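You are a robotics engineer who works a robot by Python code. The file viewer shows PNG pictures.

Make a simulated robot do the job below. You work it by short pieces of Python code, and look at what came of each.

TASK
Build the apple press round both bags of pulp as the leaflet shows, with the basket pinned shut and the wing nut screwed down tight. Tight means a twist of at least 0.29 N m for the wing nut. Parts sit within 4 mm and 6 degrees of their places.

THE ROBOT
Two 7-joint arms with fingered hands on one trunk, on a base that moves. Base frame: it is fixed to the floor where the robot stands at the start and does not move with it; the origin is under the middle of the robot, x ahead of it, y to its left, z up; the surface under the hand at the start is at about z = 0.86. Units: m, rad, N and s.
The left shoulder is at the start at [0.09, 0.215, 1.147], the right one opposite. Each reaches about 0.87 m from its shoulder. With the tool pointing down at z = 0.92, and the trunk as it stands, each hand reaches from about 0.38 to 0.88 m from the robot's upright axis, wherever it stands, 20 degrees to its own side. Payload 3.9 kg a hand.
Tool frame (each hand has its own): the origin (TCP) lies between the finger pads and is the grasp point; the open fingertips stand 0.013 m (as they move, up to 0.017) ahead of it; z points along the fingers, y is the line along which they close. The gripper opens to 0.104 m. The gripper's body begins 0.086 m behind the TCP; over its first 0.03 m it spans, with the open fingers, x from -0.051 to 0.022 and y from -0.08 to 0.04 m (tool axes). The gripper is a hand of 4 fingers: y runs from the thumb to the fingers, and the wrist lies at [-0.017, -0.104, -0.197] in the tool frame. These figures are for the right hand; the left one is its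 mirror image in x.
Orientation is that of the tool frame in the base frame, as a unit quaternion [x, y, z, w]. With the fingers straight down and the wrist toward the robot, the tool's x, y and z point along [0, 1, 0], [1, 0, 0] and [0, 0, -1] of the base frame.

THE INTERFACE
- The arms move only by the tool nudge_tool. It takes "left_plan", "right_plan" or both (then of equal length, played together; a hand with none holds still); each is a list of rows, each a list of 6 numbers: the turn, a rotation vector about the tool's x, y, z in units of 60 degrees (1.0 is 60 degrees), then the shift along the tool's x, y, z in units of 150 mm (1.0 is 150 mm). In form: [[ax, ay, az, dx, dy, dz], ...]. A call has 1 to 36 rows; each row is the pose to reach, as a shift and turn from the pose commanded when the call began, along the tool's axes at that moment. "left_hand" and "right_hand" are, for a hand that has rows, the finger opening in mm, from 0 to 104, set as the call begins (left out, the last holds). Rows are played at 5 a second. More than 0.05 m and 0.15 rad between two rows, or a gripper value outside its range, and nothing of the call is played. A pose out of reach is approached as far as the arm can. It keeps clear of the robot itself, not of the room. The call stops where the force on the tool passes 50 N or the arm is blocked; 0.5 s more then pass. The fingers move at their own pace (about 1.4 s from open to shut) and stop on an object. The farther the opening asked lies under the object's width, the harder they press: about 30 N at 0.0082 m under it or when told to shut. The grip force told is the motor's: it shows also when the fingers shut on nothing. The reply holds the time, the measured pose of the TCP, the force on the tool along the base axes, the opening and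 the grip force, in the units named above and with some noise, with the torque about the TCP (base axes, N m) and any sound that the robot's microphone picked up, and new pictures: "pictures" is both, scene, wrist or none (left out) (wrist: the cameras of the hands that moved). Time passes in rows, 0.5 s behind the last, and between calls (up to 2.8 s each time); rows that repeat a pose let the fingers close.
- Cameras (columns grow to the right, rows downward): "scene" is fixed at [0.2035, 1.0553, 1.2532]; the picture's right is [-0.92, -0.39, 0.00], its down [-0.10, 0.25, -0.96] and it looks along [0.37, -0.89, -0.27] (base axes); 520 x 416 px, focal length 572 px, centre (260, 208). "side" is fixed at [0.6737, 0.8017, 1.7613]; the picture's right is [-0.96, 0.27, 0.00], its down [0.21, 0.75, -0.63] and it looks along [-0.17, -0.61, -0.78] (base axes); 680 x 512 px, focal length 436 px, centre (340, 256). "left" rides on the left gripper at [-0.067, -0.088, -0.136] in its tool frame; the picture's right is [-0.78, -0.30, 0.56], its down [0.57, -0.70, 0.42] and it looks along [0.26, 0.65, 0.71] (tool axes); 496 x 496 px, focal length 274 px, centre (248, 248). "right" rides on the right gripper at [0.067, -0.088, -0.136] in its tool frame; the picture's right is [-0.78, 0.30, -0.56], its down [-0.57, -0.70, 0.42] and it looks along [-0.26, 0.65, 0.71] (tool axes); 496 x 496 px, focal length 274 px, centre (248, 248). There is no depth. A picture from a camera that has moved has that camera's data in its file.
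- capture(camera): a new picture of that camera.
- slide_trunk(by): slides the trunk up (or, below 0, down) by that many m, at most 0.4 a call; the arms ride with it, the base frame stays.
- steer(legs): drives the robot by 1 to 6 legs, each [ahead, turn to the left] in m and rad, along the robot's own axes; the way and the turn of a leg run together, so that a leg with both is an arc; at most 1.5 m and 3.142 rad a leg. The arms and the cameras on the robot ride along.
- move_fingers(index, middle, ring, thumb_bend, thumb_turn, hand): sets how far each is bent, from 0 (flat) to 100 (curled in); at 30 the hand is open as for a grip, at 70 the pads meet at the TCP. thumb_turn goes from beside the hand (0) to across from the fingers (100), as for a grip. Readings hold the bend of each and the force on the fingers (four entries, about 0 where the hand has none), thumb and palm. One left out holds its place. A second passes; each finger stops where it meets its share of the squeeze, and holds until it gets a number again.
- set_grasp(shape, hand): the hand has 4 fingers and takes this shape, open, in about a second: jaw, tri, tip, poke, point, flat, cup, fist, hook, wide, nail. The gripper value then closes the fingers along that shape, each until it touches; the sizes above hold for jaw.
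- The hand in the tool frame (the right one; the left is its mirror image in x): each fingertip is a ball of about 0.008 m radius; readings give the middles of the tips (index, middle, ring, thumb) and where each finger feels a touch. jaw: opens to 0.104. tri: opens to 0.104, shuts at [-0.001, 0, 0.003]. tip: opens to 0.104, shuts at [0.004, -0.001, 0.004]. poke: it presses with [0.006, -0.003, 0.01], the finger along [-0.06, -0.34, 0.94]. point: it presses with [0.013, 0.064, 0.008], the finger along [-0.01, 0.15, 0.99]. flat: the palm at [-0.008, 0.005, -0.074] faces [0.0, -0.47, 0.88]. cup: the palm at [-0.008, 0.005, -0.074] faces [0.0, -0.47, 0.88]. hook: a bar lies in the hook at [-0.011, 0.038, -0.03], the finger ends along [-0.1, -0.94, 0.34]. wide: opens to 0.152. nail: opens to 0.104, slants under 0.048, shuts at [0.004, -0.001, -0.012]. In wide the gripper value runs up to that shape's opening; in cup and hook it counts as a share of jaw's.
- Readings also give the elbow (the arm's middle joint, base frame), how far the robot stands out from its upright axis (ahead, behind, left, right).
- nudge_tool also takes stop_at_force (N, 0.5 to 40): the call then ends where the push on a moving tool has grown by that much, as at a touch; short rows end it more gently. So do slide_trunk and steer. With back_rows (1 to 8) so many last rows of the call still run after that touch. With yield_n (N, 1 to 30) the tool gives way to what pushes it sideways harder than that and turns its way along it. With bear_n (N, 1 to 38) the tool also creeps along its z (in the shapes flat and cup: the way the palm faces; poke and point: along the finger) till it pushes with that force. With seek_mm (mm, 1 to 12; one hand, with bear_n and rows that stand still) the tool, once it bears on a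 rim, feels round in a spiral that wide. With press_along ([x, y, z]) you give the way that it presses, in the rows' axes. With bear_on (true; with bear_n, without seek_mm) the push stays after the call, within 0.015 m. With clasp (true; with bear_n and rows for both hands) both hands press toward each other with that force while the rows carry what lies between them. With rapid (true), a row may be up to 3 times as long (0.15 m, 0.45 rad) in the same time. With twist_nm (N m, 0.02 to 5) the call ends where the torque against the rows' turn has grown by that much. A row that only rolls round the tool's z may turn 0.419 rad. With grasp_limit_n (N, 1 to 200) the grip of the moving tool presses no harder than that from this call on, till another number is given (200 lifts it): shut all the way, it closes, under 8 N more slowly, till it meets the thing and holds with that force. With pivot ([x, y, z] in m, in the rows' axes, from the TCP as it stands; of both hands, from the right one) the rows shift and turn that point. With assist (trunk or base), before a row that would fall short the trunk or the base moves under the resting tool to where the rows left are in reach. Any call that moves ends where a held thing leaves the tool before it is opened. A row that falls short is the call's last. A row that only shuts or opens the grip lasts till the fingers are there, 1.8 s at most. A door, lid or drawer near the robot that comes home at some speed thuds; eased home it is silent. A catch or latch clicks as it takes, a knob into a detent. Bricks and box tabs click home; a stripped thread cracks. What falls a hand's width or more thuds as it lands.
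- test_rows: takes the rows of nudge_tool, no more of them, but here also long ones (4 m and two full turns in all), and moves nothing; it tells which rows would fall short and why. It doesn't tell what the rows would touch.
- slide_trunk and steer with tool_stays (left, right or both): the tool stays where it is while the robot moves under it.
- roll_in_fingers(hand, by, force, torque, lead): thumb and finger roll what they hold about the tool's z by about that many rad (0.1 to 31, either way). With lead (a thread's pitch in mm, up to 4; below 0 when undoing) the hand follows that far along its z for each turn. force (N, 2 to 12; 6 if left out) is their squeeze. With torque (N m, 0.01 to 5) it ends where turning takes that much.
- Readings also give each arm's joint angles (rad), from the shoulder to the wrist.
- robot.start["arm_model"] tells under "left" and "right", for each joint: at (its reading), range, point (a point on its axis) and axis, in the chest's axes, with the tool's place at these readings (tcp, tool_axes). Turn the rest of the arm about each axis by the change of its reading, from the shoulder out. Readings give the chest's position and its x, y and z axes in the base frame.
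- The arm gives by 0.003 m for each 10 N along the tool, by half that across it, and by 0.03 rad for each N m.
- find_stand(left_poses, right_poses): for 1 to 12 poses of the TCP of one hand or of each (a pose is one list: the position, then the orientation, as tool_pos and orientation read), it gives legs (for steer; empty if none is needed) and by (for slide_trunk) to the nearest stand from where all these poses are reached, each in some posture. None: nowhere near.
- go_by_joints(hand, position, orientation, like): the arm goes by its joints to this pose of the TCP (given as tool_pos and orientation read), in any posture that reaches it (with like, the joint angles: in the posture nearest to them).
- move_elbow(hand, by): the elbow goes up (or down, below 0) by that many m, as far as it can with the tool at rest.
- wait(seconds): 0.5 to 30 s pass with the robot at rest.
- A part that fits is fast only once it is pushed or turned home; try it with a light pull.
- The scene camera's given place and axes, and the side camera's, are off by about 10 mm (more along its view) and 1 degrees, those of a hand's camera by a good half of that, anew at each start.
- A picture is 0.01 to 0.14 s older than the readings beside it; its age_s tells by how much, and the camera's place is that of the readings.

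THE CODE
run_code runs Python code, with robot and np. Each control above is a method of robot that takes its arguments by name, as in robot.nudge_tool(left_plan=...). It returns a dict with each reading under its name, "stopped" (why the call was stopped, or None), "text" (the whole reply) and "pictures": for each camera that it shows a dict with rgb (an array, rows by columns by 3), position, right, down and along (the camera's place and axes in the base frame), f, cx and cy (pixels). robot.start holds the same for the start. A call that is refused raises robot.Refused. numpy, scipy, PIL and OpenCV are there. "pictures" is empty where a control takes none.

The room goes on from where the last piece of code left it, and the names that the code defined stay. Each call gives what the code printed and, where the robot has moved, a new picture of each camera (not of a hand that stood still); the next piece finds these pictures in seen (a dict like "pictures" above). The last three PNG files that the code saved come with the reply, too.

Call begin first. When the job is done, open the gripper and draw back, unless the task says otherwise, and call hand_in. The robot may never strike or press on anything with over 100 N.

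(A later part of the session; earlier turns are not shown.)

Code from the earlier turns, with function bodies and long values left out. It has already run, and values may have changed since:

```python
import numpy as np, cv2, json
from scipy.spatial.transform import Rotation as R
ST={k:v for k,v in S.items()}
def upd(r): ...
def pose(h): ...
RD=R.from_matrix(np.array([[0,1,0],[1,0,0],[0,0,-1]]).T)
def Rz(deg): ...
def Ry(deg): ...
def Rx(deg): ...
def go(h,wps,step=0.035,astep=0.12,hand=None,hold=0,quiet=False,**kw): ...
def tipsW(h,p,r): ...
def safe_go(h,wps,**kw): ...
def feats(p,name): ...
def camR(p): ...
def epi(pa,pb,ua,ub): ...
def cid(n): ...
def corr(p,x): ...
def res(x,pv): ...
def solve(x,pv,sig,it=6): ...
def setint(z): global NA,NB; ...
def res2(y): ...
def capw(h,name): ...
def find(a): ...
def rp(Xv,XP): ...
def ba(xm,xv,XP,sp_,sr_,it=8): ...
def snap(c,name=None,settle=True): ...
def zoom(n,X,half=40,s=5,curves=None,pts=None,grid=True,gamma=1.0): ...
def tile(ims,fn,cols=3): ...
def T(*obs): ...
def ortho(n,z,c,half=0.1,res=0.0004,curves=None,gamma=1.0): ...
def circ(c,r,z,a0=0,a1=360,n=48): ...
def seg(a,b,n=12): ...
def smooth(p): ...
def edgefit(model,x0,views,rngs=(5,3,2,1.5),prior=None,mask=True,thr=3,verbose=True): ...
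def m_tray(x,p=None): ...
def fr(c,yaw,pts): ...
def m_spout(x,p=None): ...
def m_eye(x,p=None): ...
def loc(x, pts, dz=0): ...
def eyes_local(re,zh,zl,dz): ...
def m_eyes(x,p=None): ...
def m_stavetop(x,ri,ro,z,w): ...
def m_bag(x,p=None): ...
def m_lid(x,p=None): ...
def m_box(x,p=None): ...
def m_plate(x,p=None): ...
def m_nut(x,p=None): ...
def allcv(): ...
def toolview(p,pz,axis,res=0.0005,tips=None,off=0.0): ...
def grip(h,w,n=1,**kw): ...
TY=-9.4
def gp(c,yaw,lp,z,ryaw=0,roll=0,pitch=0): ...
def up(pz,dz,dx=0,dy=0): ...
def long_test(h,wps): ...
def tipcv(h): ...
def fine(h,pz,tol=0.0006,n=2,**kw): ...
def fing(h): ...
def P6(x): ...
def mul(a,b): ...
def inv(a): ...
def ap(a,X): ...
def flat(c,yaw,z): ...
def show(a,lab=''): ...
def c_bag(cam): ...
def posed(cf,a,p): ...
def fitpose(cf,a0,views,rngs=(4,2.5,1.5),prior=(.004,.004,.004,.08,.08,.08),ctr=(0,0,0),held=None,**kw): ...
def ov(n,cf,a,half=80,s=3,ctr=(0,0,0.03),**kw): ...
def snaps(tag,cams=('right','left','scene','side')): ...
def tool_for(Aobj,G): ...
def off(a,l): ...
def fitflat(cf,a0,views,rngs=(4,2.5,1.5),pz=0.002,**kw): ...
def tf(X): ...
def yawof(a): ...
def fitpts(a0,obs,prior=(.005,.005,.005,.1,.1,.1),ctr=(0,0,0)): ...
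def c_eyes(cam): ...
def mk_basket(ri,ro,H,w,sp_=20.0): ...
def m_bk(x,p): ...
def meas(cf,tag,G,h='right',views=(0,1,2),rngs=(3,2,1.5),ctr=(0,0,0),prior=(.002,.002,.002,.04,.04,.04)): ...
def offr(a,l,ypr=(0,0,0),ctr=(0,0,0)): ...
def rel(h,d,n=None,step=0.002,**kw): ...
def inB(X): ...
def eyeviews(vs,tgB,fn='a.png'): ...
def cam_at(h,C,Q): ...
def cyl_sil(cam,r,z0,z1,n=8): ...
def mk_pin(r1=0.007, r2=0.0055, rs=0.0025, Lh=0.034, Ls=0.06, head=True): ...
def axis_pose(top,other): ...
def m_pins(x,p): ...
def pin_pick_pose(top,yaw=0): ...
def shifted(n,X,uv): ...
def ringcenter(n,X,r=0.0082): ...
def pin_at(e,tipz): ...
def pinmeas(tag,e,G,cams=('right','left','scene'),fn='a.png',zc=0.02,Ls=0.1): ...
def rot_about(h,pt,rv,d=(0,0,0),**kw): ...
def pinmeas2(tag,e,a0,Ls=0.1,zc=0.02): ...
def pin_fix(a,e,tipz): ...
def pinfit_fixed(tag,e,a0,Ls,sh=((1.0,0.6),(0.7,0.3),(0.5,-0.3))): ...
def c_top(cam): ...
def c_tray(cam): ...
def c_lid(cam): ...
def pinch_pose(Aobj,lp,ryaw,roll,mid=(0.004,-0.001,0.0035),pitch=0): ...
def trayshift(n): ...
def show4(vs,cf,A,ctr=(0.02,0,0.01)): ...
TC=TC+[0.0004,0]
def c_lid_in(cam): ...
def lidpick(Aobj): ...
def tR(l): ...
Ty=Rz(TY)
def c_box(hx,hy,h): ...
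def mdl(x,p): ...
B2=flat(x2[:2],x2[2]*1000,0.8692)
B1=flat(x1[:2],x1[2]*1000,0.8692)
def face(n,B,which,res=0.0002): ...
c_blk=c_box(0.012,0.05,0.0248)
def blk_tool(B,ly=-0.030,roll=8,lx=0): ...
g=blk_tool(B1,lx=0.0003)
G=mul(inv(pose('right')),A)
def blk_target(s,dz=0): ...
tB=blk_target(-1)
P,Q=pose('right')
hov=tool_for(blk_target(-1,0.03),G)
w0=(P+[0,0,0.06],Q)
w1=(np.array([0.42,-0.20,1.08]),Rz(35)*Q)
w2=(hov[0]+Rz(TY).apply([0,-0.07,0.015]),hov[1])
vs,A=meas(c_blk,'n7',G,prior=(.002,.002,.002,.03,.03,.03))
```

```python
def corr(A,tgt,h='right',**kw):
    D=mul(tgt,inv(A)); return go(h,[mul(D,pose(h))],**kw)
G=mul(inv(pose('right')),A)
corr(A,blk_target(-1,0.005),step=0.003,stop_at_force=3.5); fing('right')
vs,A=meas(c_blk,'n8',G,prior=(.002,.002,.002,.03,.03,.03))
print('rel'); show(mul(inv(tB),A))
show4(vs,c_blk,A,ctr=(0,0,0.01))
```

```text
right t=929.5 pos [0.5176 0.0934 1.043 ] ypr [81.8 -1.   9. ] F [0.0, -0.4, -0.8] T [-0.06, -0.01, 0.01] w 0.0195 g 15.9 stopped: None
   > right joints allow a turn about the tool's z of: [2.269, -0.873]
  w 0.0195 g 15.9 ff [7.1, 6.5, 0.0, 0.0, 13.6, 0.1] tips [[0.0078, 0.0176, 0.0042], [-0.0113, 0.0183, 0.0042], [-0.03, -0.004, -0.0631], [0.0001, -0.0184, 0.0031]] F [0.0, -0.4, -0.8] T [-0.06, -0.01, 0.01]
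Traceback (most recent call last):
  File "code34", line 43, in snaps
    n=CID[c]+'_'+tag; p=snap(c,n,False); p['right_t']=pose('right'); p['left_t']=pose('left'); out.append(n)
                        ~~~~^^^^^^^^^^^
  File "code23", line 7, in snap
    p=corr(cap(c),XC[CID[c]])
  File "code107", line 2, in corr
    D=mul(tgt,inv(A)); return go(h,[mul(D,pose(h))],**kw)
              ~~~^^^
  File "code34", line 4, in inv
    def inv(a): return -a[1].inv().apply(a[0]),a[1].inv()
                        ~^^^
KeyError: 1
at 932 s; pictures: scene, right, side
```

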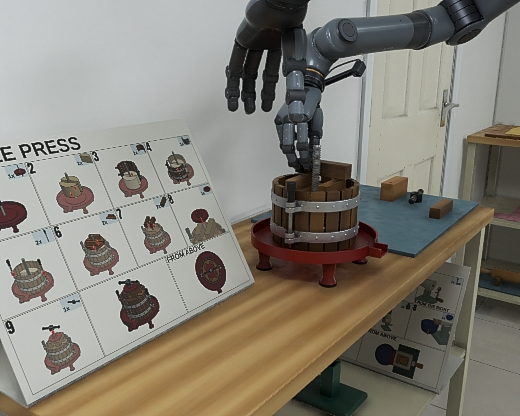

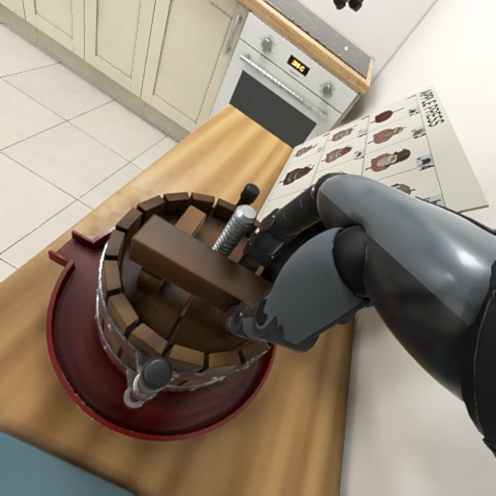

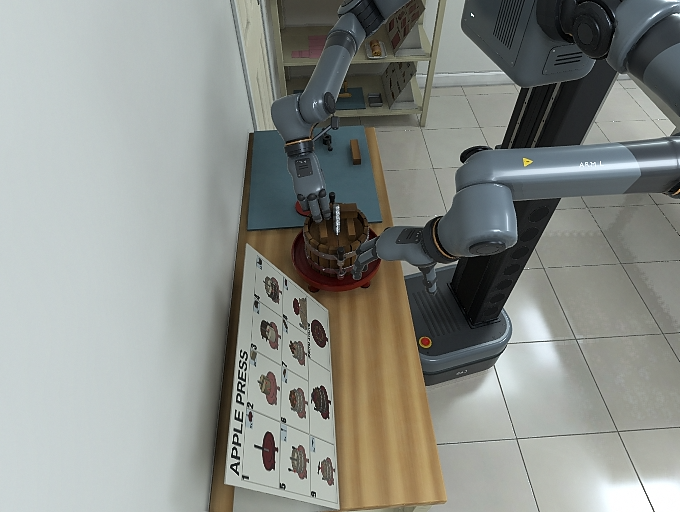

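```python
align=corr
import re
def corr(p,x):
    Rc=camR(p); U,_,Vt=np.linalg.svd(Rc); Rc=U@Vt
    Rn=Rc@R.from_rotvec(x[3:6]).as_matrix()
    q=dict(p); q['position']=np.array(p['position'])+Rc@x[:3]; q['right'],q['down'],q['along']=Rn.T
    return q
vs,A=meas(c_blk,'n8',G,prior=(.002,.002,.002,.03,.03,.03))
print('rel'); show(mul(inv(tB),A))
show4(vs,c_blk,A,ctr=(0,0,0.01))
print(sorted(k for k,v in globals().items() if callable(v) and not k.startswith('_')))
```

```text
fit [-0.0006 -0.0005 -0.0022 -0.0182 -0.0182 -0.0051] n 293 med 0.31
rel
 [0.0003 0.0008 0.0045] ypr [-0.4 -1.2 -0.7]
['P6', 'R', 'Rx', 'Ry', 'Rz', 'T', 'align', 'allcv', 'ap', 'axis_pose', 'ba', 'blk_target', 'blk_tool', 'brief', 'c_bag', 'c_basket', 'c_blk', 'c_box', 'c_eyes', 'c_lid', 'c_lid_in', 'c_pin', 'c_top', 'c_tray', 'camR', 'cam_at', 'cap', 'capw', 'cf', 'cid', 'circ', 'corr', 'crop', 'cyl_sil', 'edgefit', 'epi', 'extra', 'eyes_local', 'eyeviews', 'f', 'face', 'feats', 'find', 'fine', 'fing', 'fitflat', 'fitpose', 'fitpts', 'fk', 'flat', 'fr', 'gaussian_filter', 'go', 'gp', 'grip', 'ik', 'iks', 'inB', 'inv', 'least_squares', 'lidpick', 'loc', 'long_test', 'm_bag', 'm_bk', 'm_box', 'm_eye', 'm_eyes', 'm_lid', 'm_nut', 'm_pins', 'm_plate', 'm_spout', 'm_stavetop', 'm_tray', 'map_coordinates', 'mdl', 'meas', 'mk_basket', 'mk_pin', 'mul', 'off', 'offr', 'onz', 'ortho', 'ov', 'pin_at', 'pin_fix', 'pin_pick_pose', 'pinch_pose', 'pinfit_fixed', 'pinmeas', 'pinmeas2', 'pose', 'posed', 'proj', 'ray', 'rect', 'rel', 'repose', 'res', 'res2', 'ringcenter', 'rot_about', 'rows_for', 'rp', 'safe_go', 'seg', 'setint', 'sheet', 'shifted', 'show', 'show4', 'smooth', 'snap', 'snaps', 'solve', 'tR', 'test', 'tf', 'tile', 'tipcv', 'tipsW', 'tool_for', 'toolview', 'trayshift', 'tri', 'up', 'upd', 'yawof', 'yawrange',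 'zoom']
at 937 s; pictures: scene, side, a.png
```

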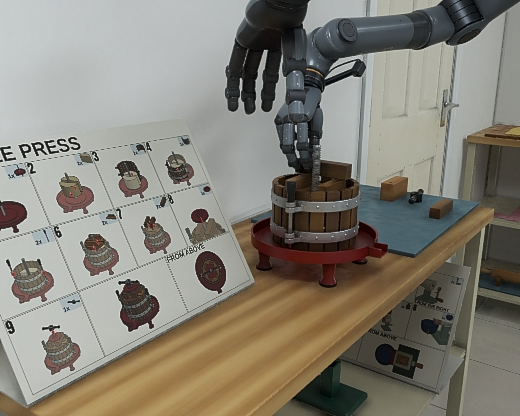

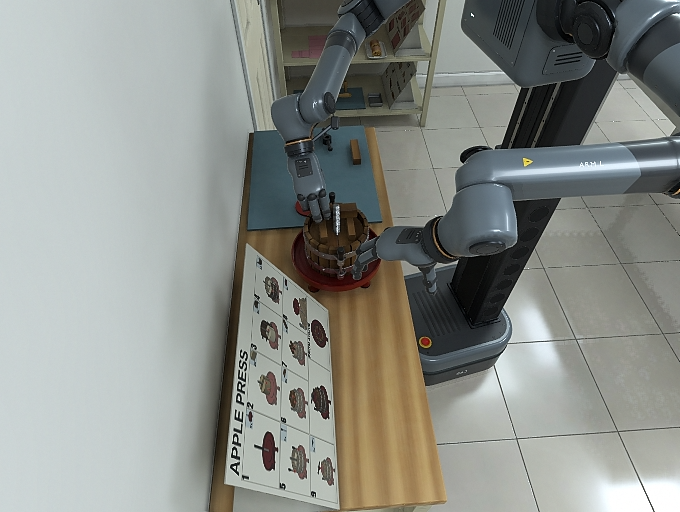

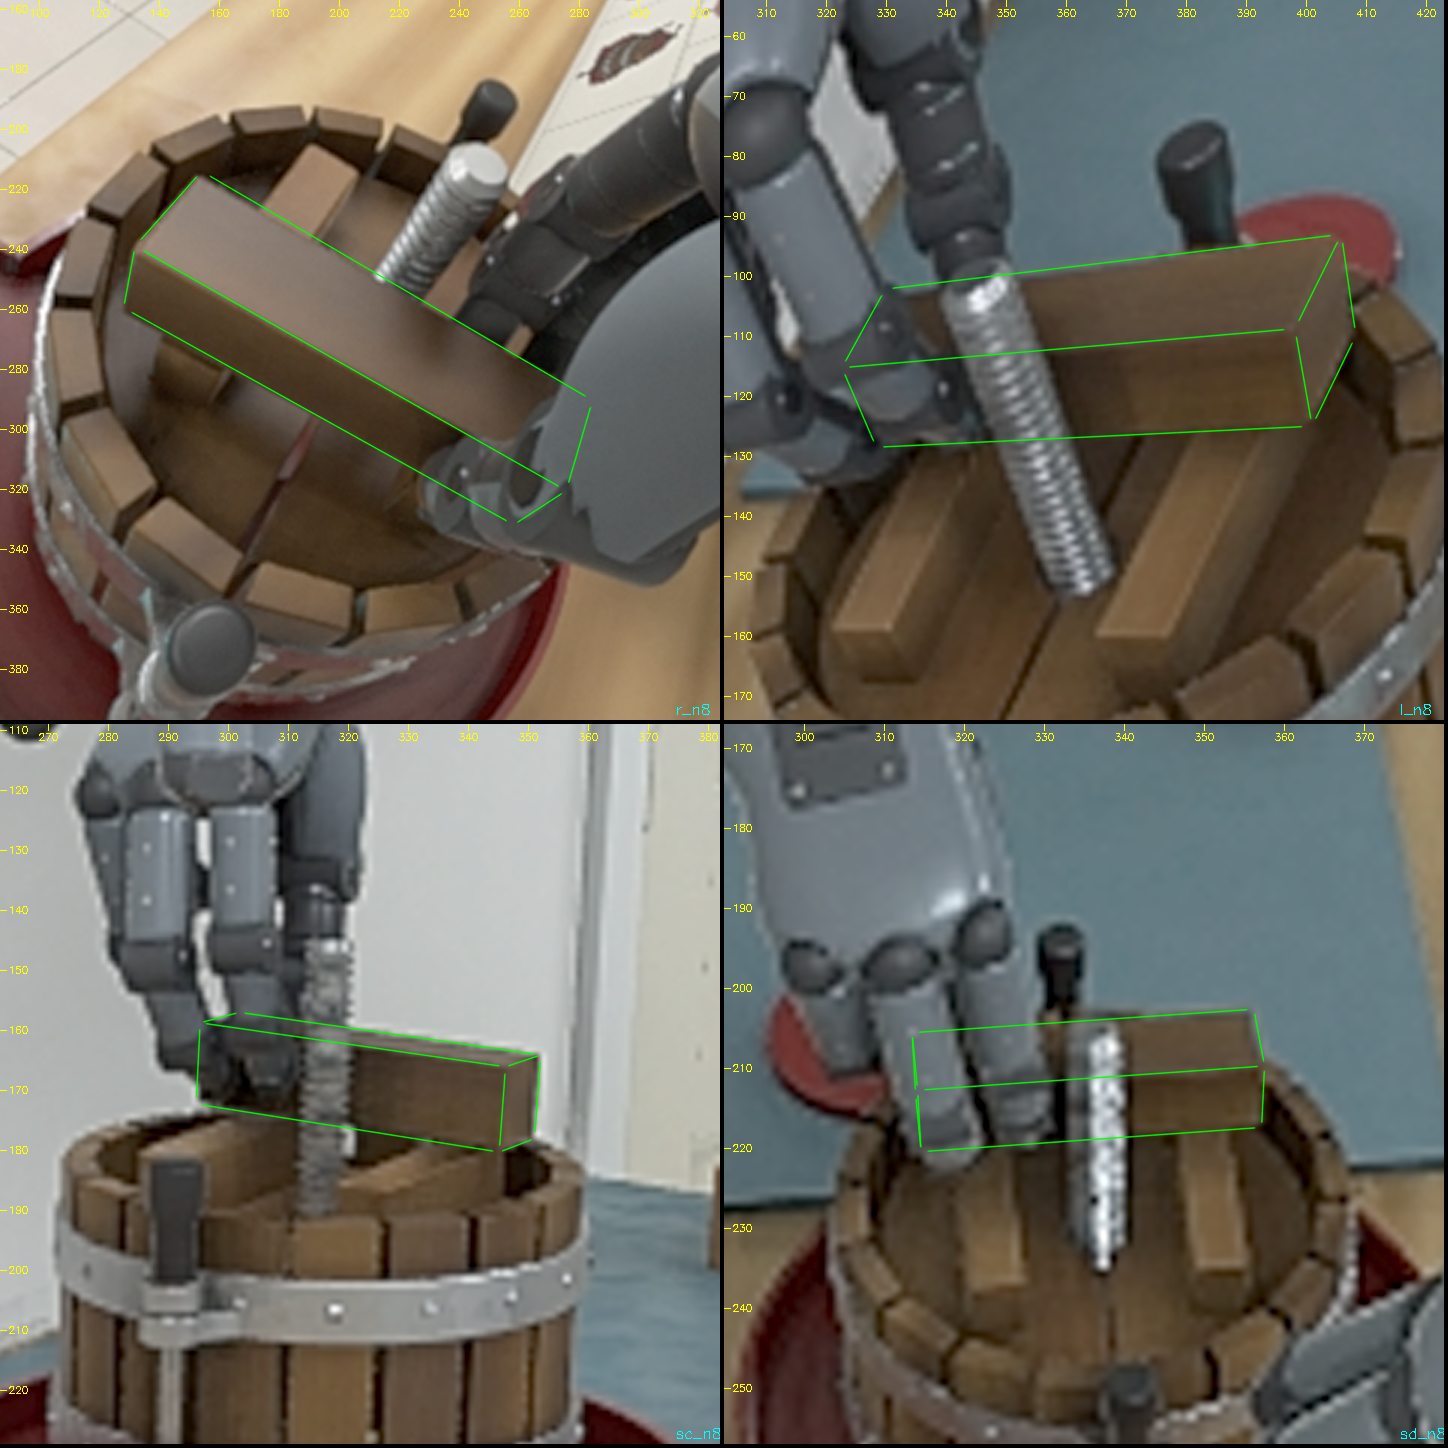

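```python
G=mul(inv(pose('right')),A)
align(A,offr(tB,(0,-0.0002,-0.002)),step=0.0008,stop_at_force=3.0); fing('right')
vs,A=meas(c_blk,'n9',G,prior=(.002,.002,.002,.03,.03,.03))
print('rel'); show(mul(inv(tB),A)); print(ST['right_mean force'])
```

```text
right t=941.4 pos [0.5182 0.0933 1.0393] ypr [81.7 -0.   9.4] F [0.1, -0.6, 1.2] T [-0.02, -0.02, 0.03] w 0.0192 g 16.0 stopped: stopped in row 8 (right hand): the force on the tool changed by as much as was asked; the commanded pose now lies on the row's line, as far along as the tool got
   > right joints allow a turn about the tool's z of: [2.269, -0.698]
   > stopped in row 8 (right hand): the force on the tool changed by as much as was asked; the commanded pose now lies on the row's line, as far along as the tool got
  w 0.0192 g 16.0 ff [7.6, 6.9, 0.0, 0.0, 14.4, 0.1] tips [[0.0078, 0.0176, 0.0042], [-0.0113, 0.0183, 0.0042], [-0.03, -0.004, -0.0631], [0.0001, -0.0171, 0.0032]] F [0.1, -0.6, 1.2] T [-0.02, -0.02, 0.03]
fit [-0.0006  0.0005  0.0004  0.0093  0.0215  0.0008] n 302 med 0.26
rel
 [-0.0009  0.0007  0.0014] ypr [-0.2  0.9  0.4]
[0.34, 0.44, 1.08]
at 946 s; pictures: scene, right, side
```

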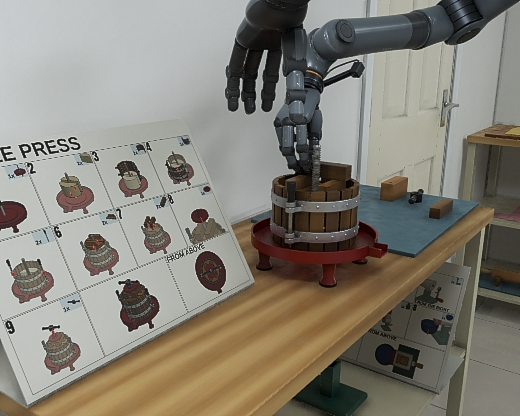

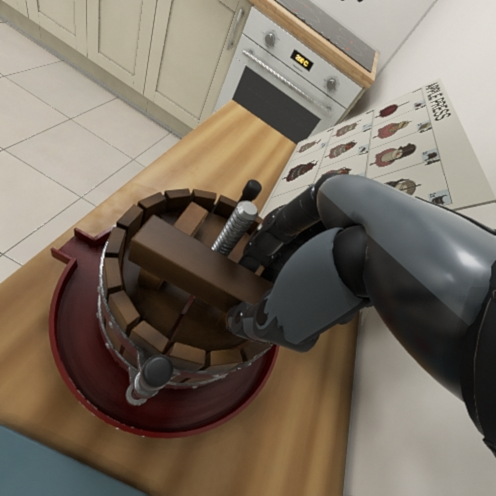

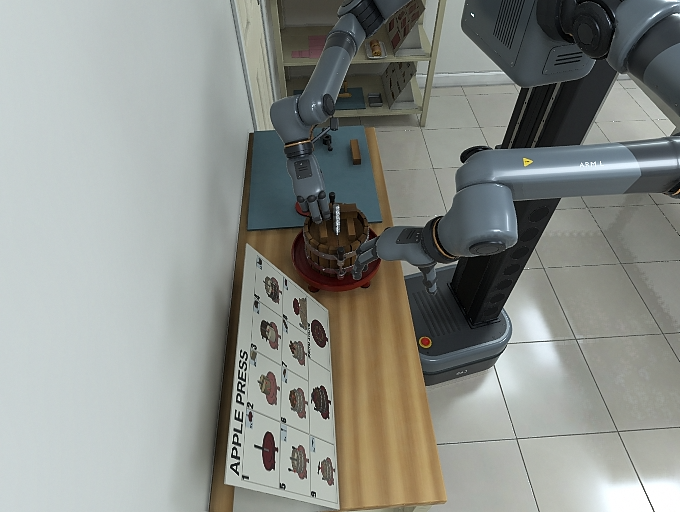

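```python
grip('right',32,n=5); fing('right')
P,Q=pose('right')
go('right',[(P+Ty.apply([0.002,0,.025]),Q),(P+Ty.apply([0.01,-.005,.07]),Q)],step=0.005,stop_at_force=4)
vs=snaps('n10')
BR=fitflat(c_blk,tB,vs[:3]); show(mul(inv(tB),BR))
show4(vs,c_blk,BR,ctr=(0,0,0.01))
```

```text
w 0.0315 g 0.1 ff [0.0, 0.0, 0.0, 0.1, 0.1, 0.0] tips [[0.0093, 0.0237, 0.0041], [-0.0113, 0.025, 0.004], [-0.0309, -0.0071, -0.0538], [0.0, -0.0249, 0.0026]] F [0.0, -0.5, 0.0] T [-0.03, -0.01, 0.01]
right t=953.6 pos [0.5277 0.0854 1.1067] ypr [81.7  0.   9.5] F [0.8, -0.9, 0.2] T [-0.01, -0.01, 0.01] w 0.0315 g 0.0 stopped: None
   > right joints allow a turn about the tool's z of: [2.967, -0.873]
fit [-0.0006  0.0003  0.0013  0.      0.      0.0037] n 319 med 0.26
 [-0.0006  0.0003  0.0013] ypr [0.2 0.  0. ]
at 958 s; pictures: scene, right, side, a.png
```

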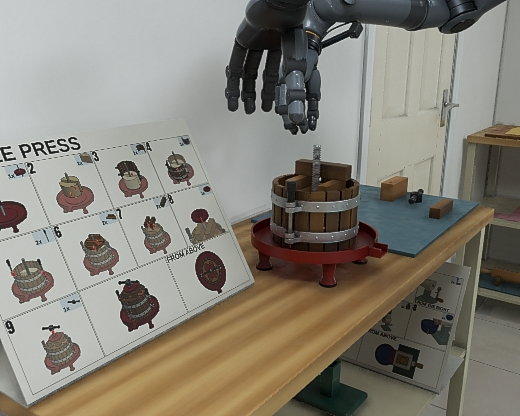

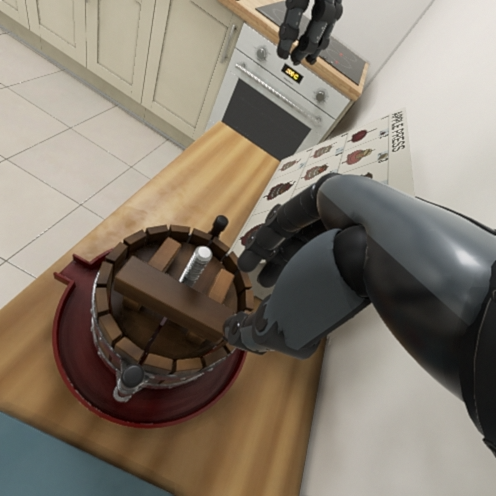

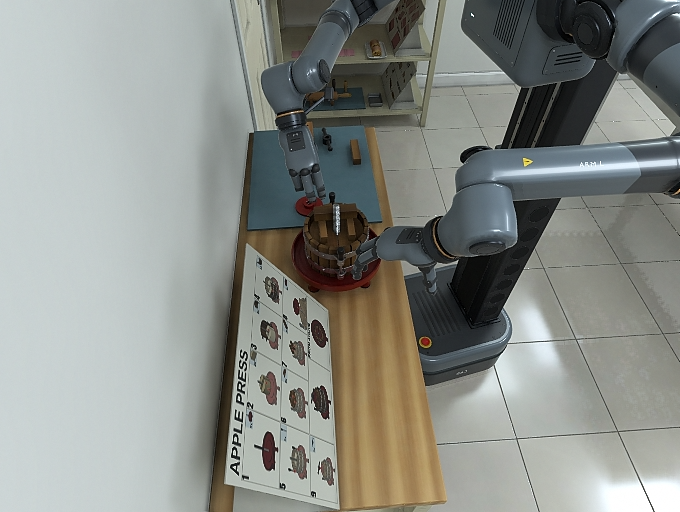

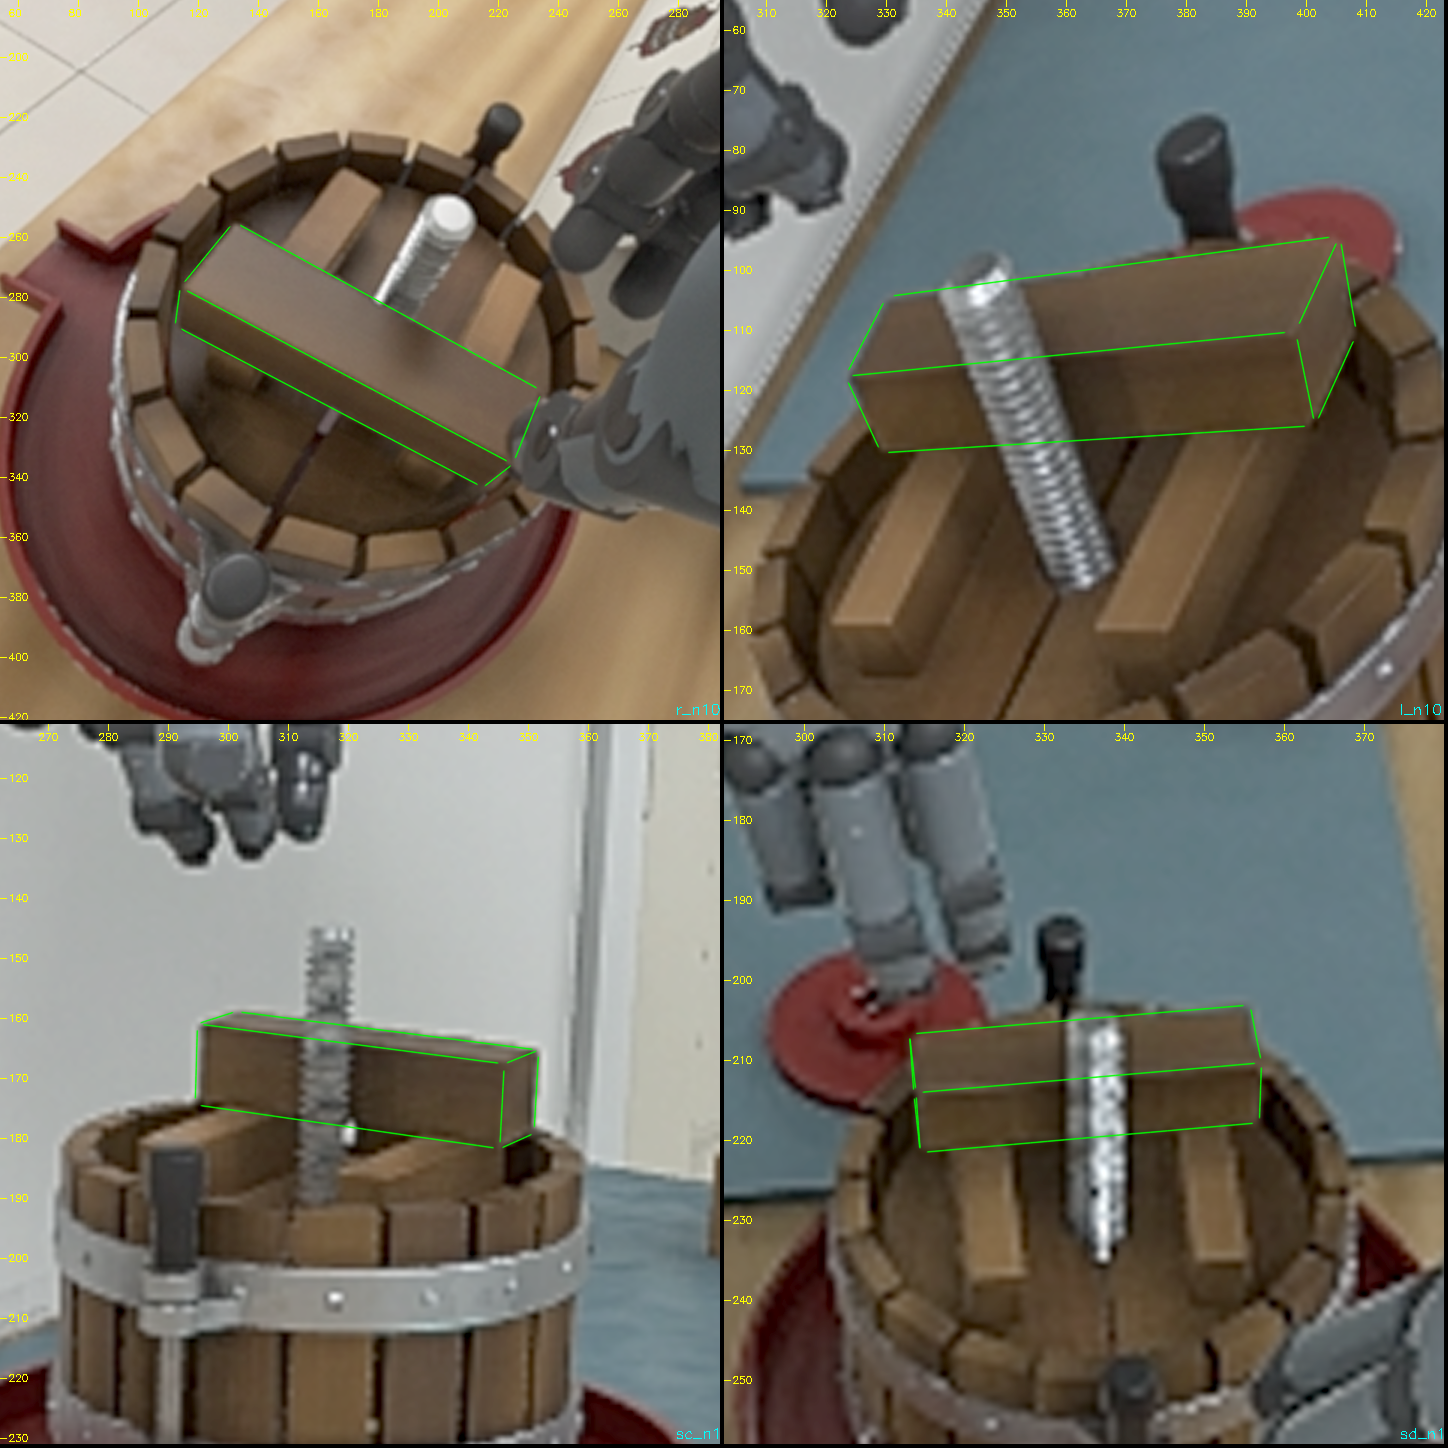

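```python
def blk_tool(B,ly=-0.028,roll=3,pitch=8,lx=0,lz=0.016):
    Q=B[1]*RD*Ry(roll)*Rx(pitch)
    return ap(B,np.array([lx,ly,lz]))-Q.apply([0,0,0.0035]),Q
g=blk_tool(B2)
P,Q=pose('right')
w0=(P+[0,-0.08,0.0],Q)
w1=(np.array([0.42,-0.18,1.06]),Rz(-45)*Q)
long_test('right',[w0,w1,up(g,0.06),g])
go('right',[w0,w1,up(g,0.07),up(g,0.035)],hand=38,step=0.03,astep=0.1); fing('right')
vs=snaps('n11',('right','scene','side'))
Bn=fitflat(c_blk,B2,vs[:2],pz=0.0003,rngs=(3,2,1.5)); show(B2); show(Bn)
tile([ov(vs[0],c_blk,Bn,120,3,ctr=(0,0,0.01)),ov(vs[1],c_blk,Bn,45,8,ctr=(0,0,0.03))],'a.png',2)
```

```text
6 every row is in reach
right t=965.2 pos [ 0.3128 -0.3185  0.925 ] ypr [-10.    7.8   3. ] F [0.2, 0.4, 0.2] T [0.01, 0.02, 0.01] w 0.0361 g 0.0 stopped: None
   > right joints allow a turn about the tool's z of: [2.269, -0.873]
  w 0.0361 g 0.0 ff [0.0, 0.1, 0.0, 0.1, 0.0, 0.0] tips [[0.0092, 0.0268, 0.0037], [-0.0113, 0.0271, 0.0045], [-0.0309, -0.0071, -0.0538], [-0.0006, -0.0278, 0.0027]] F [0.2, 0.4, 0.2] T [0.01, 0.02, 0.01]
fit [ 0.001  -0.0007  0.0009 -0.     -0.      0.0016] n 195 med 0.25
 [ 0.3153 -0.2905  0.8692] ypr [-10.8   0.    0. ]
 [ 0.3161 -0.2914  0.8701] ypr [-10.7  -0.   -0. ]
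at 969 s; pictures: scene, right, side, a.png
```

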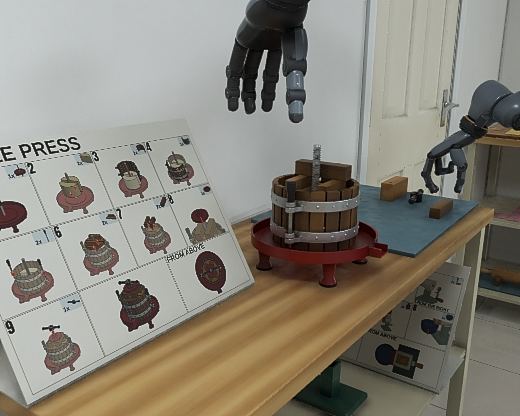

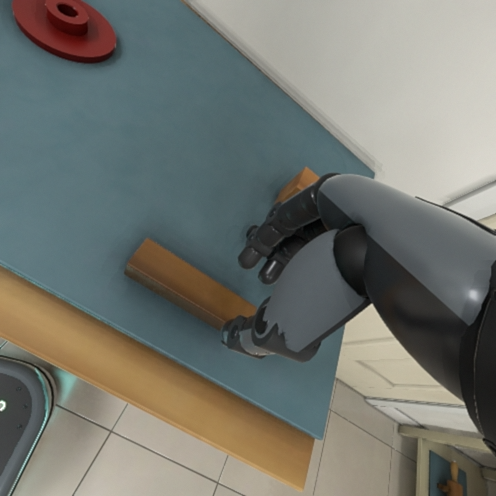

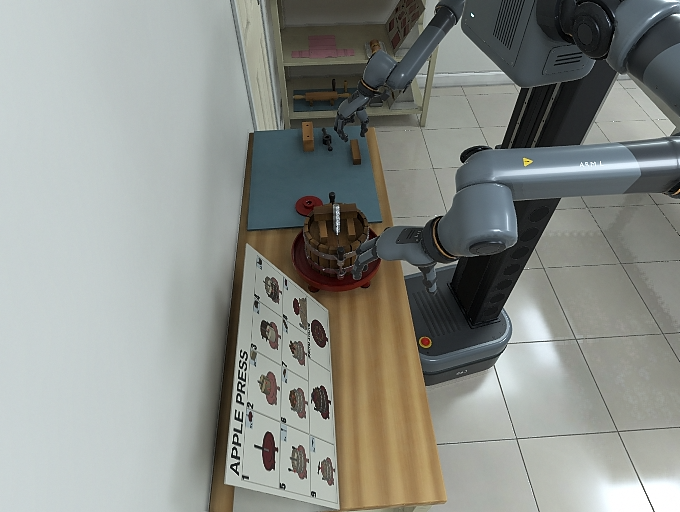

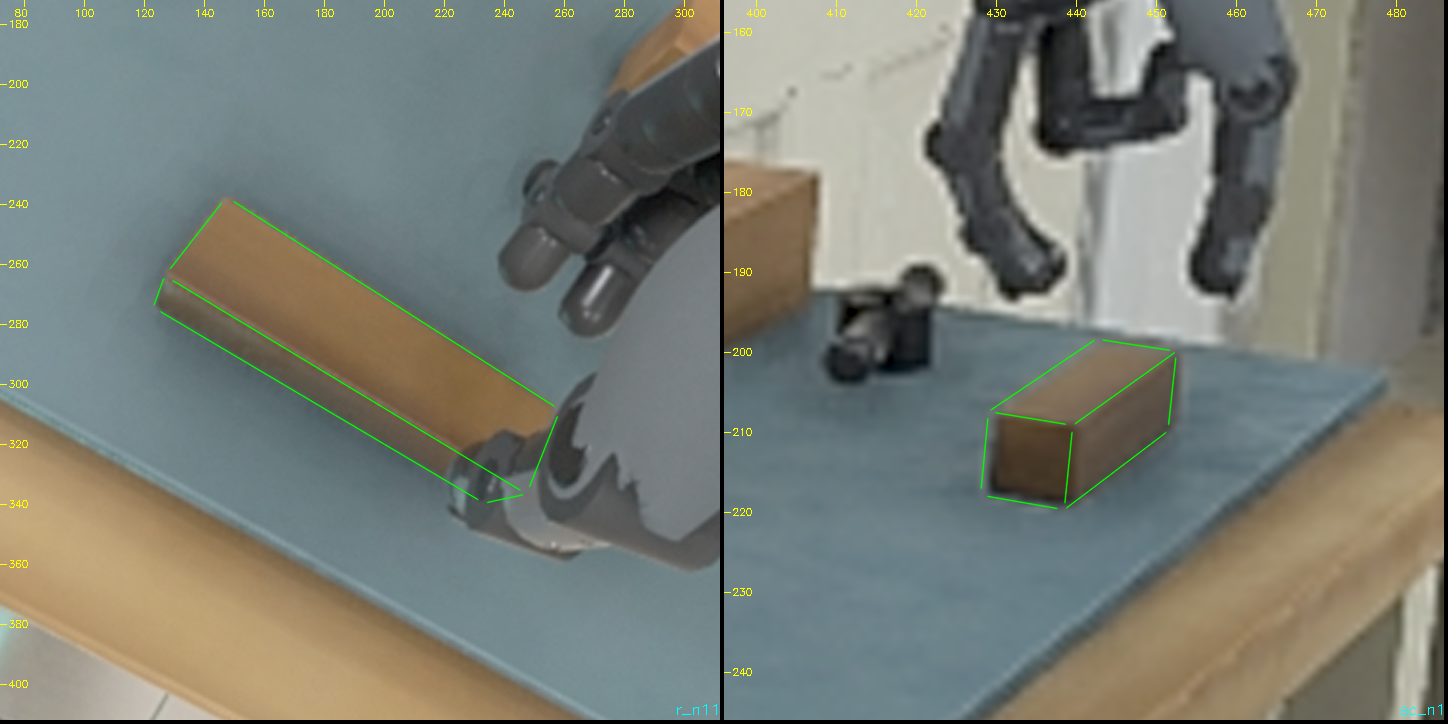

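```python
g=blk_tool(B2,lz=0.0146,lx=-0.0003)
go('right',[g],step=0.004,stop_at_force=4)
P,Q=pose('right'); print('err',g[0]-P)
grip('right',10,n=8,grasp_limit_n=15); fing('right')
upd(robot.wait(seconds=0.5)); fing('right')
G=mul(inv(pose('right')),B2)
r=rel('right',[0,0,0.008],step=0.002); fing('right')
upd(robot.wait(seconds=2)); fing('right')
vs,A=meas(c_blk,'n12',G,views=(0,2),prior=(.001,.0005,.001,.03,.03,.03)); fing('right')
show(mul(pose('right'),G)); show(A)
tile([ov(vs[0],c_blk,A,120,3,ctr=(0,0,0.01)),ov(vs[2],c_blk,A,45,8,ctr=(0,0,0.03))],'a.png',2)
```

```text
right t=973.0 pos [ 0.3098 -0.3188  0.8862] ypr [-10.4   7.9   3. ] F [0.3, 0.1, 0.0] T [0.01, 0.02, 0.04] w 0.0361 g 0.0 stopped: None
   > right joints allow a turn about the tool's z of: [2.618, -5.76]
err [0.0004 0.0006 0.0011]
  w 0.0204 g 14.9 ff [6.5, 8.2, 0.0, 0.0, 14.7, 0.0] tips [[0.008, 0.0185, 0.0042], [-0.0114, 0.0177, 0.004], [-0.0298, -0.0053, -0.0632], [-0.0004, -0.0176, 0.0029]] F [0.2, -0.6, 0.9] T [0.01, 0.02, 0.01]
  w 0.0204 g 15.7 ff [6.4, 8.2, 0.0, 0.1, 14.7, 0.1] tips [[0.008, 0.0185, 0.0042], [-0.0114, 0.0177, 0.004], [-0.0298, -0.0053, -0.0632], [-0.0004, -0.0176, 0.0029]] F [0.2, 0.3, 0.5] T [-0.04, 0.04, 0.0]
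right t=978.5 pos [ 0.3086 -0.3193  0.8955] ypr [-10.4   7.9   3. ] F [-0.6, 0.0, 0.1] T [0.0, -0.03, 0.01] w 0.0204 g 14.9 stopped: None
   > right joints allow a turn about the tool's z of: [2.443, -5.76]
  w 0.0204 g 14.9 ff [6.3, 8.3, 0.0, 0.0, 14.5, 0.0] tips [[0.008, 0.0185, 0.0042], [-0.0114, 0.0177, 0.004], [-0.0298, -0.0053, -0.0632], [-0.0004, -0.0176, 0.0029]] F [-0.6, 0.0, 0.1] T [0.0, -0.03, 0.01]
  w 0.02 g 14.6 ff [6.1, 8.1, 0.0, 0.0, 14.3, 0.0] tips [[0.0077, 0.0179, 0.004], [-0.0114, 0.0177, 0.004], [-0.0296, -0.0036, -0.064], [-0.0004, -0.0176, 0.0029]] F [0.0, 0.8, -0.9] T [0.0, 0.01, 0.01]
fit [ 0.0008 -0.      0.0006 -0.0058  0.0113 -0.0243] n 182 med 0.24
  w 0.02 g 14.9 ff [6.1, 8.1, 0.1, 0.0, 14.3, 0.1] tips [[0.0077, 0.0179, 0.004], [-0.0114, 0.0177, 0.004], [-0.0296, -0.0036, -0.064], [-0.0004, -0.0176, 0.0029]] F [-0.6, 0.7, -0.1] T [-0.02, 0.02, -0.02]
 [ 0.3142 -0.2909  0.8781] ypr [-10.8   0.    0. ]
 [ 0.3149 -0.2911  0.8787] ypr [-12.2   0.6  -0.3]
at 985 s; pictures: scene, right, side, a.png
```

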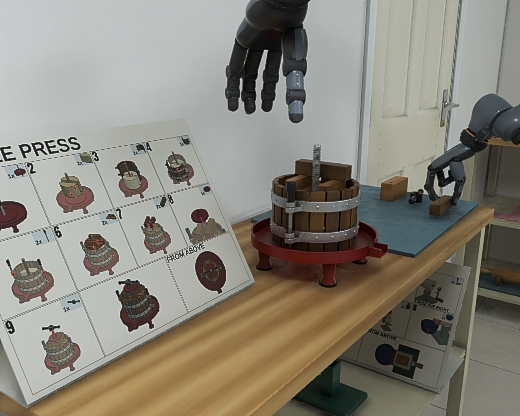

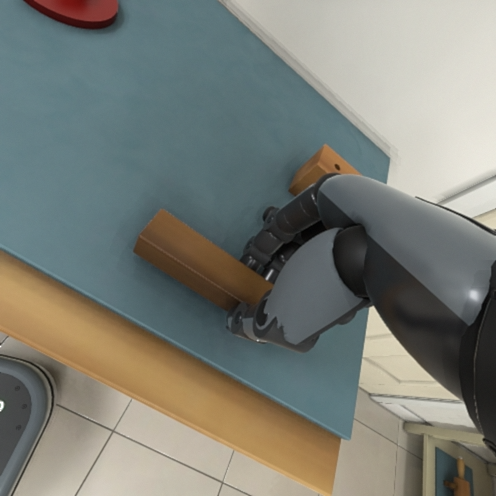

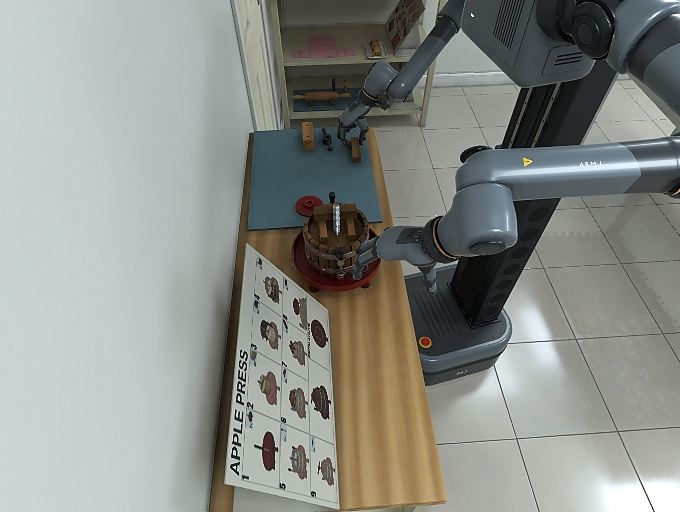

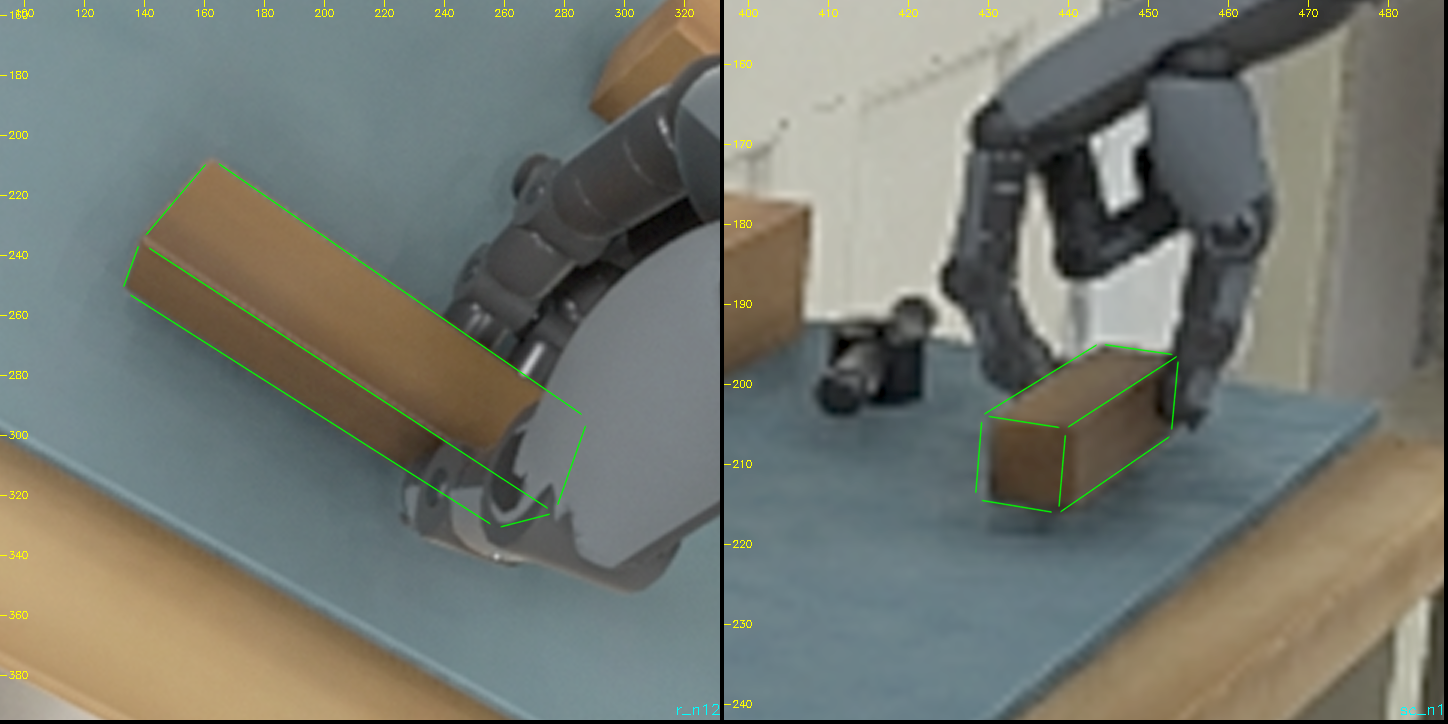

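```python
G=mul(inv(pose('right')),A)
tB=blk_target(1,0.001)
P,Q=pose('right')
hov=tool_for(offr(tB,(0.003,0,0.085)),G)
w0=(P+[0.01,0,0.06],Q)
w1=(np.array([0.42,-0.20,1.08]),Rz(35)*Q)
w2=(hov[0]+Rz(TY).apply([0,-0.14,0.0]),hov[1])
long_test('right',[w0,w1,w2,hov,tool_for(tB,G)])
go('right',[w0,w1,w2,hov],step=0.03,astep=0.08); fing('right')
go('right',[tool_for(offr(tB,(0.002,0,0.035)),G)],step=0.005,stop_at_force=4); fing('right')
vs,A=meas(c_blk,'n13',G,prior=(.002,.002,.002,.03,.03,.03))
print('rel'); show(mul(inv(tB),A))
show4(vs,c_blk,A,ctr=(0,0,0.01))
```

```text
8 every row is in reach
right t=993.8 pos [0.528  0.147  1.1217] ypr [82.5  7.6  3.8] F [-0.2, 0.0, -0.3] T [-0.04, -0.01, 0.01] w 0.0197 g 15.4 stopped: None
   > right joints allow a turn about the tool's z of: [2.094, -0.698]
  w 0.0197 g 15.4 ff [6.6, 7.5, 0.1, 0.1, 14.0, 0.0] tips [[0.0083, 0.0186, 0.003], [-0.0114, 0.0177, 0.004], [-0.0296, -0.0036, -0.064], [-0.0007, -0.0184, 0.0035]] F [-0.2, 0.0, -0.3] T [-0.04, -0.01, 0.01]
right t=996.9 pos [0.5269 0.1439 1.0701] ypr [82.4  7.1  3.1] F [0.0, 0.3, -0.6] T [0.04, -0.01, 0.01] w 0.0197 g 15.4 stopped: None
   > right joints allow a turn about the tool's z of: [1.92, -0.698]
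  w 0.0197 g 15.4 ff [6.8, 7.3, 0.1, 0.0, 14.1, 0.0] tips [[0.0083, 0.0186, 0.003], [-0.0114, 0.0177, 0.004], [-0.0296, -0.0036, -0.064], [-0.0004, -0.0185, 0.0024]] F [0.0, 0.3, -0.6] T [0.04, -0.01, 0.01]
fit [-0.0006 -0.      0.      0.0157  0.0508  0.0061] n 281 med 0.3
rel
 [ 0.0009 -0.0017  0.034 ] ypr [0.4 2.6 0.8]
at 1001 s; pictures: scene, right, side, a.png
```

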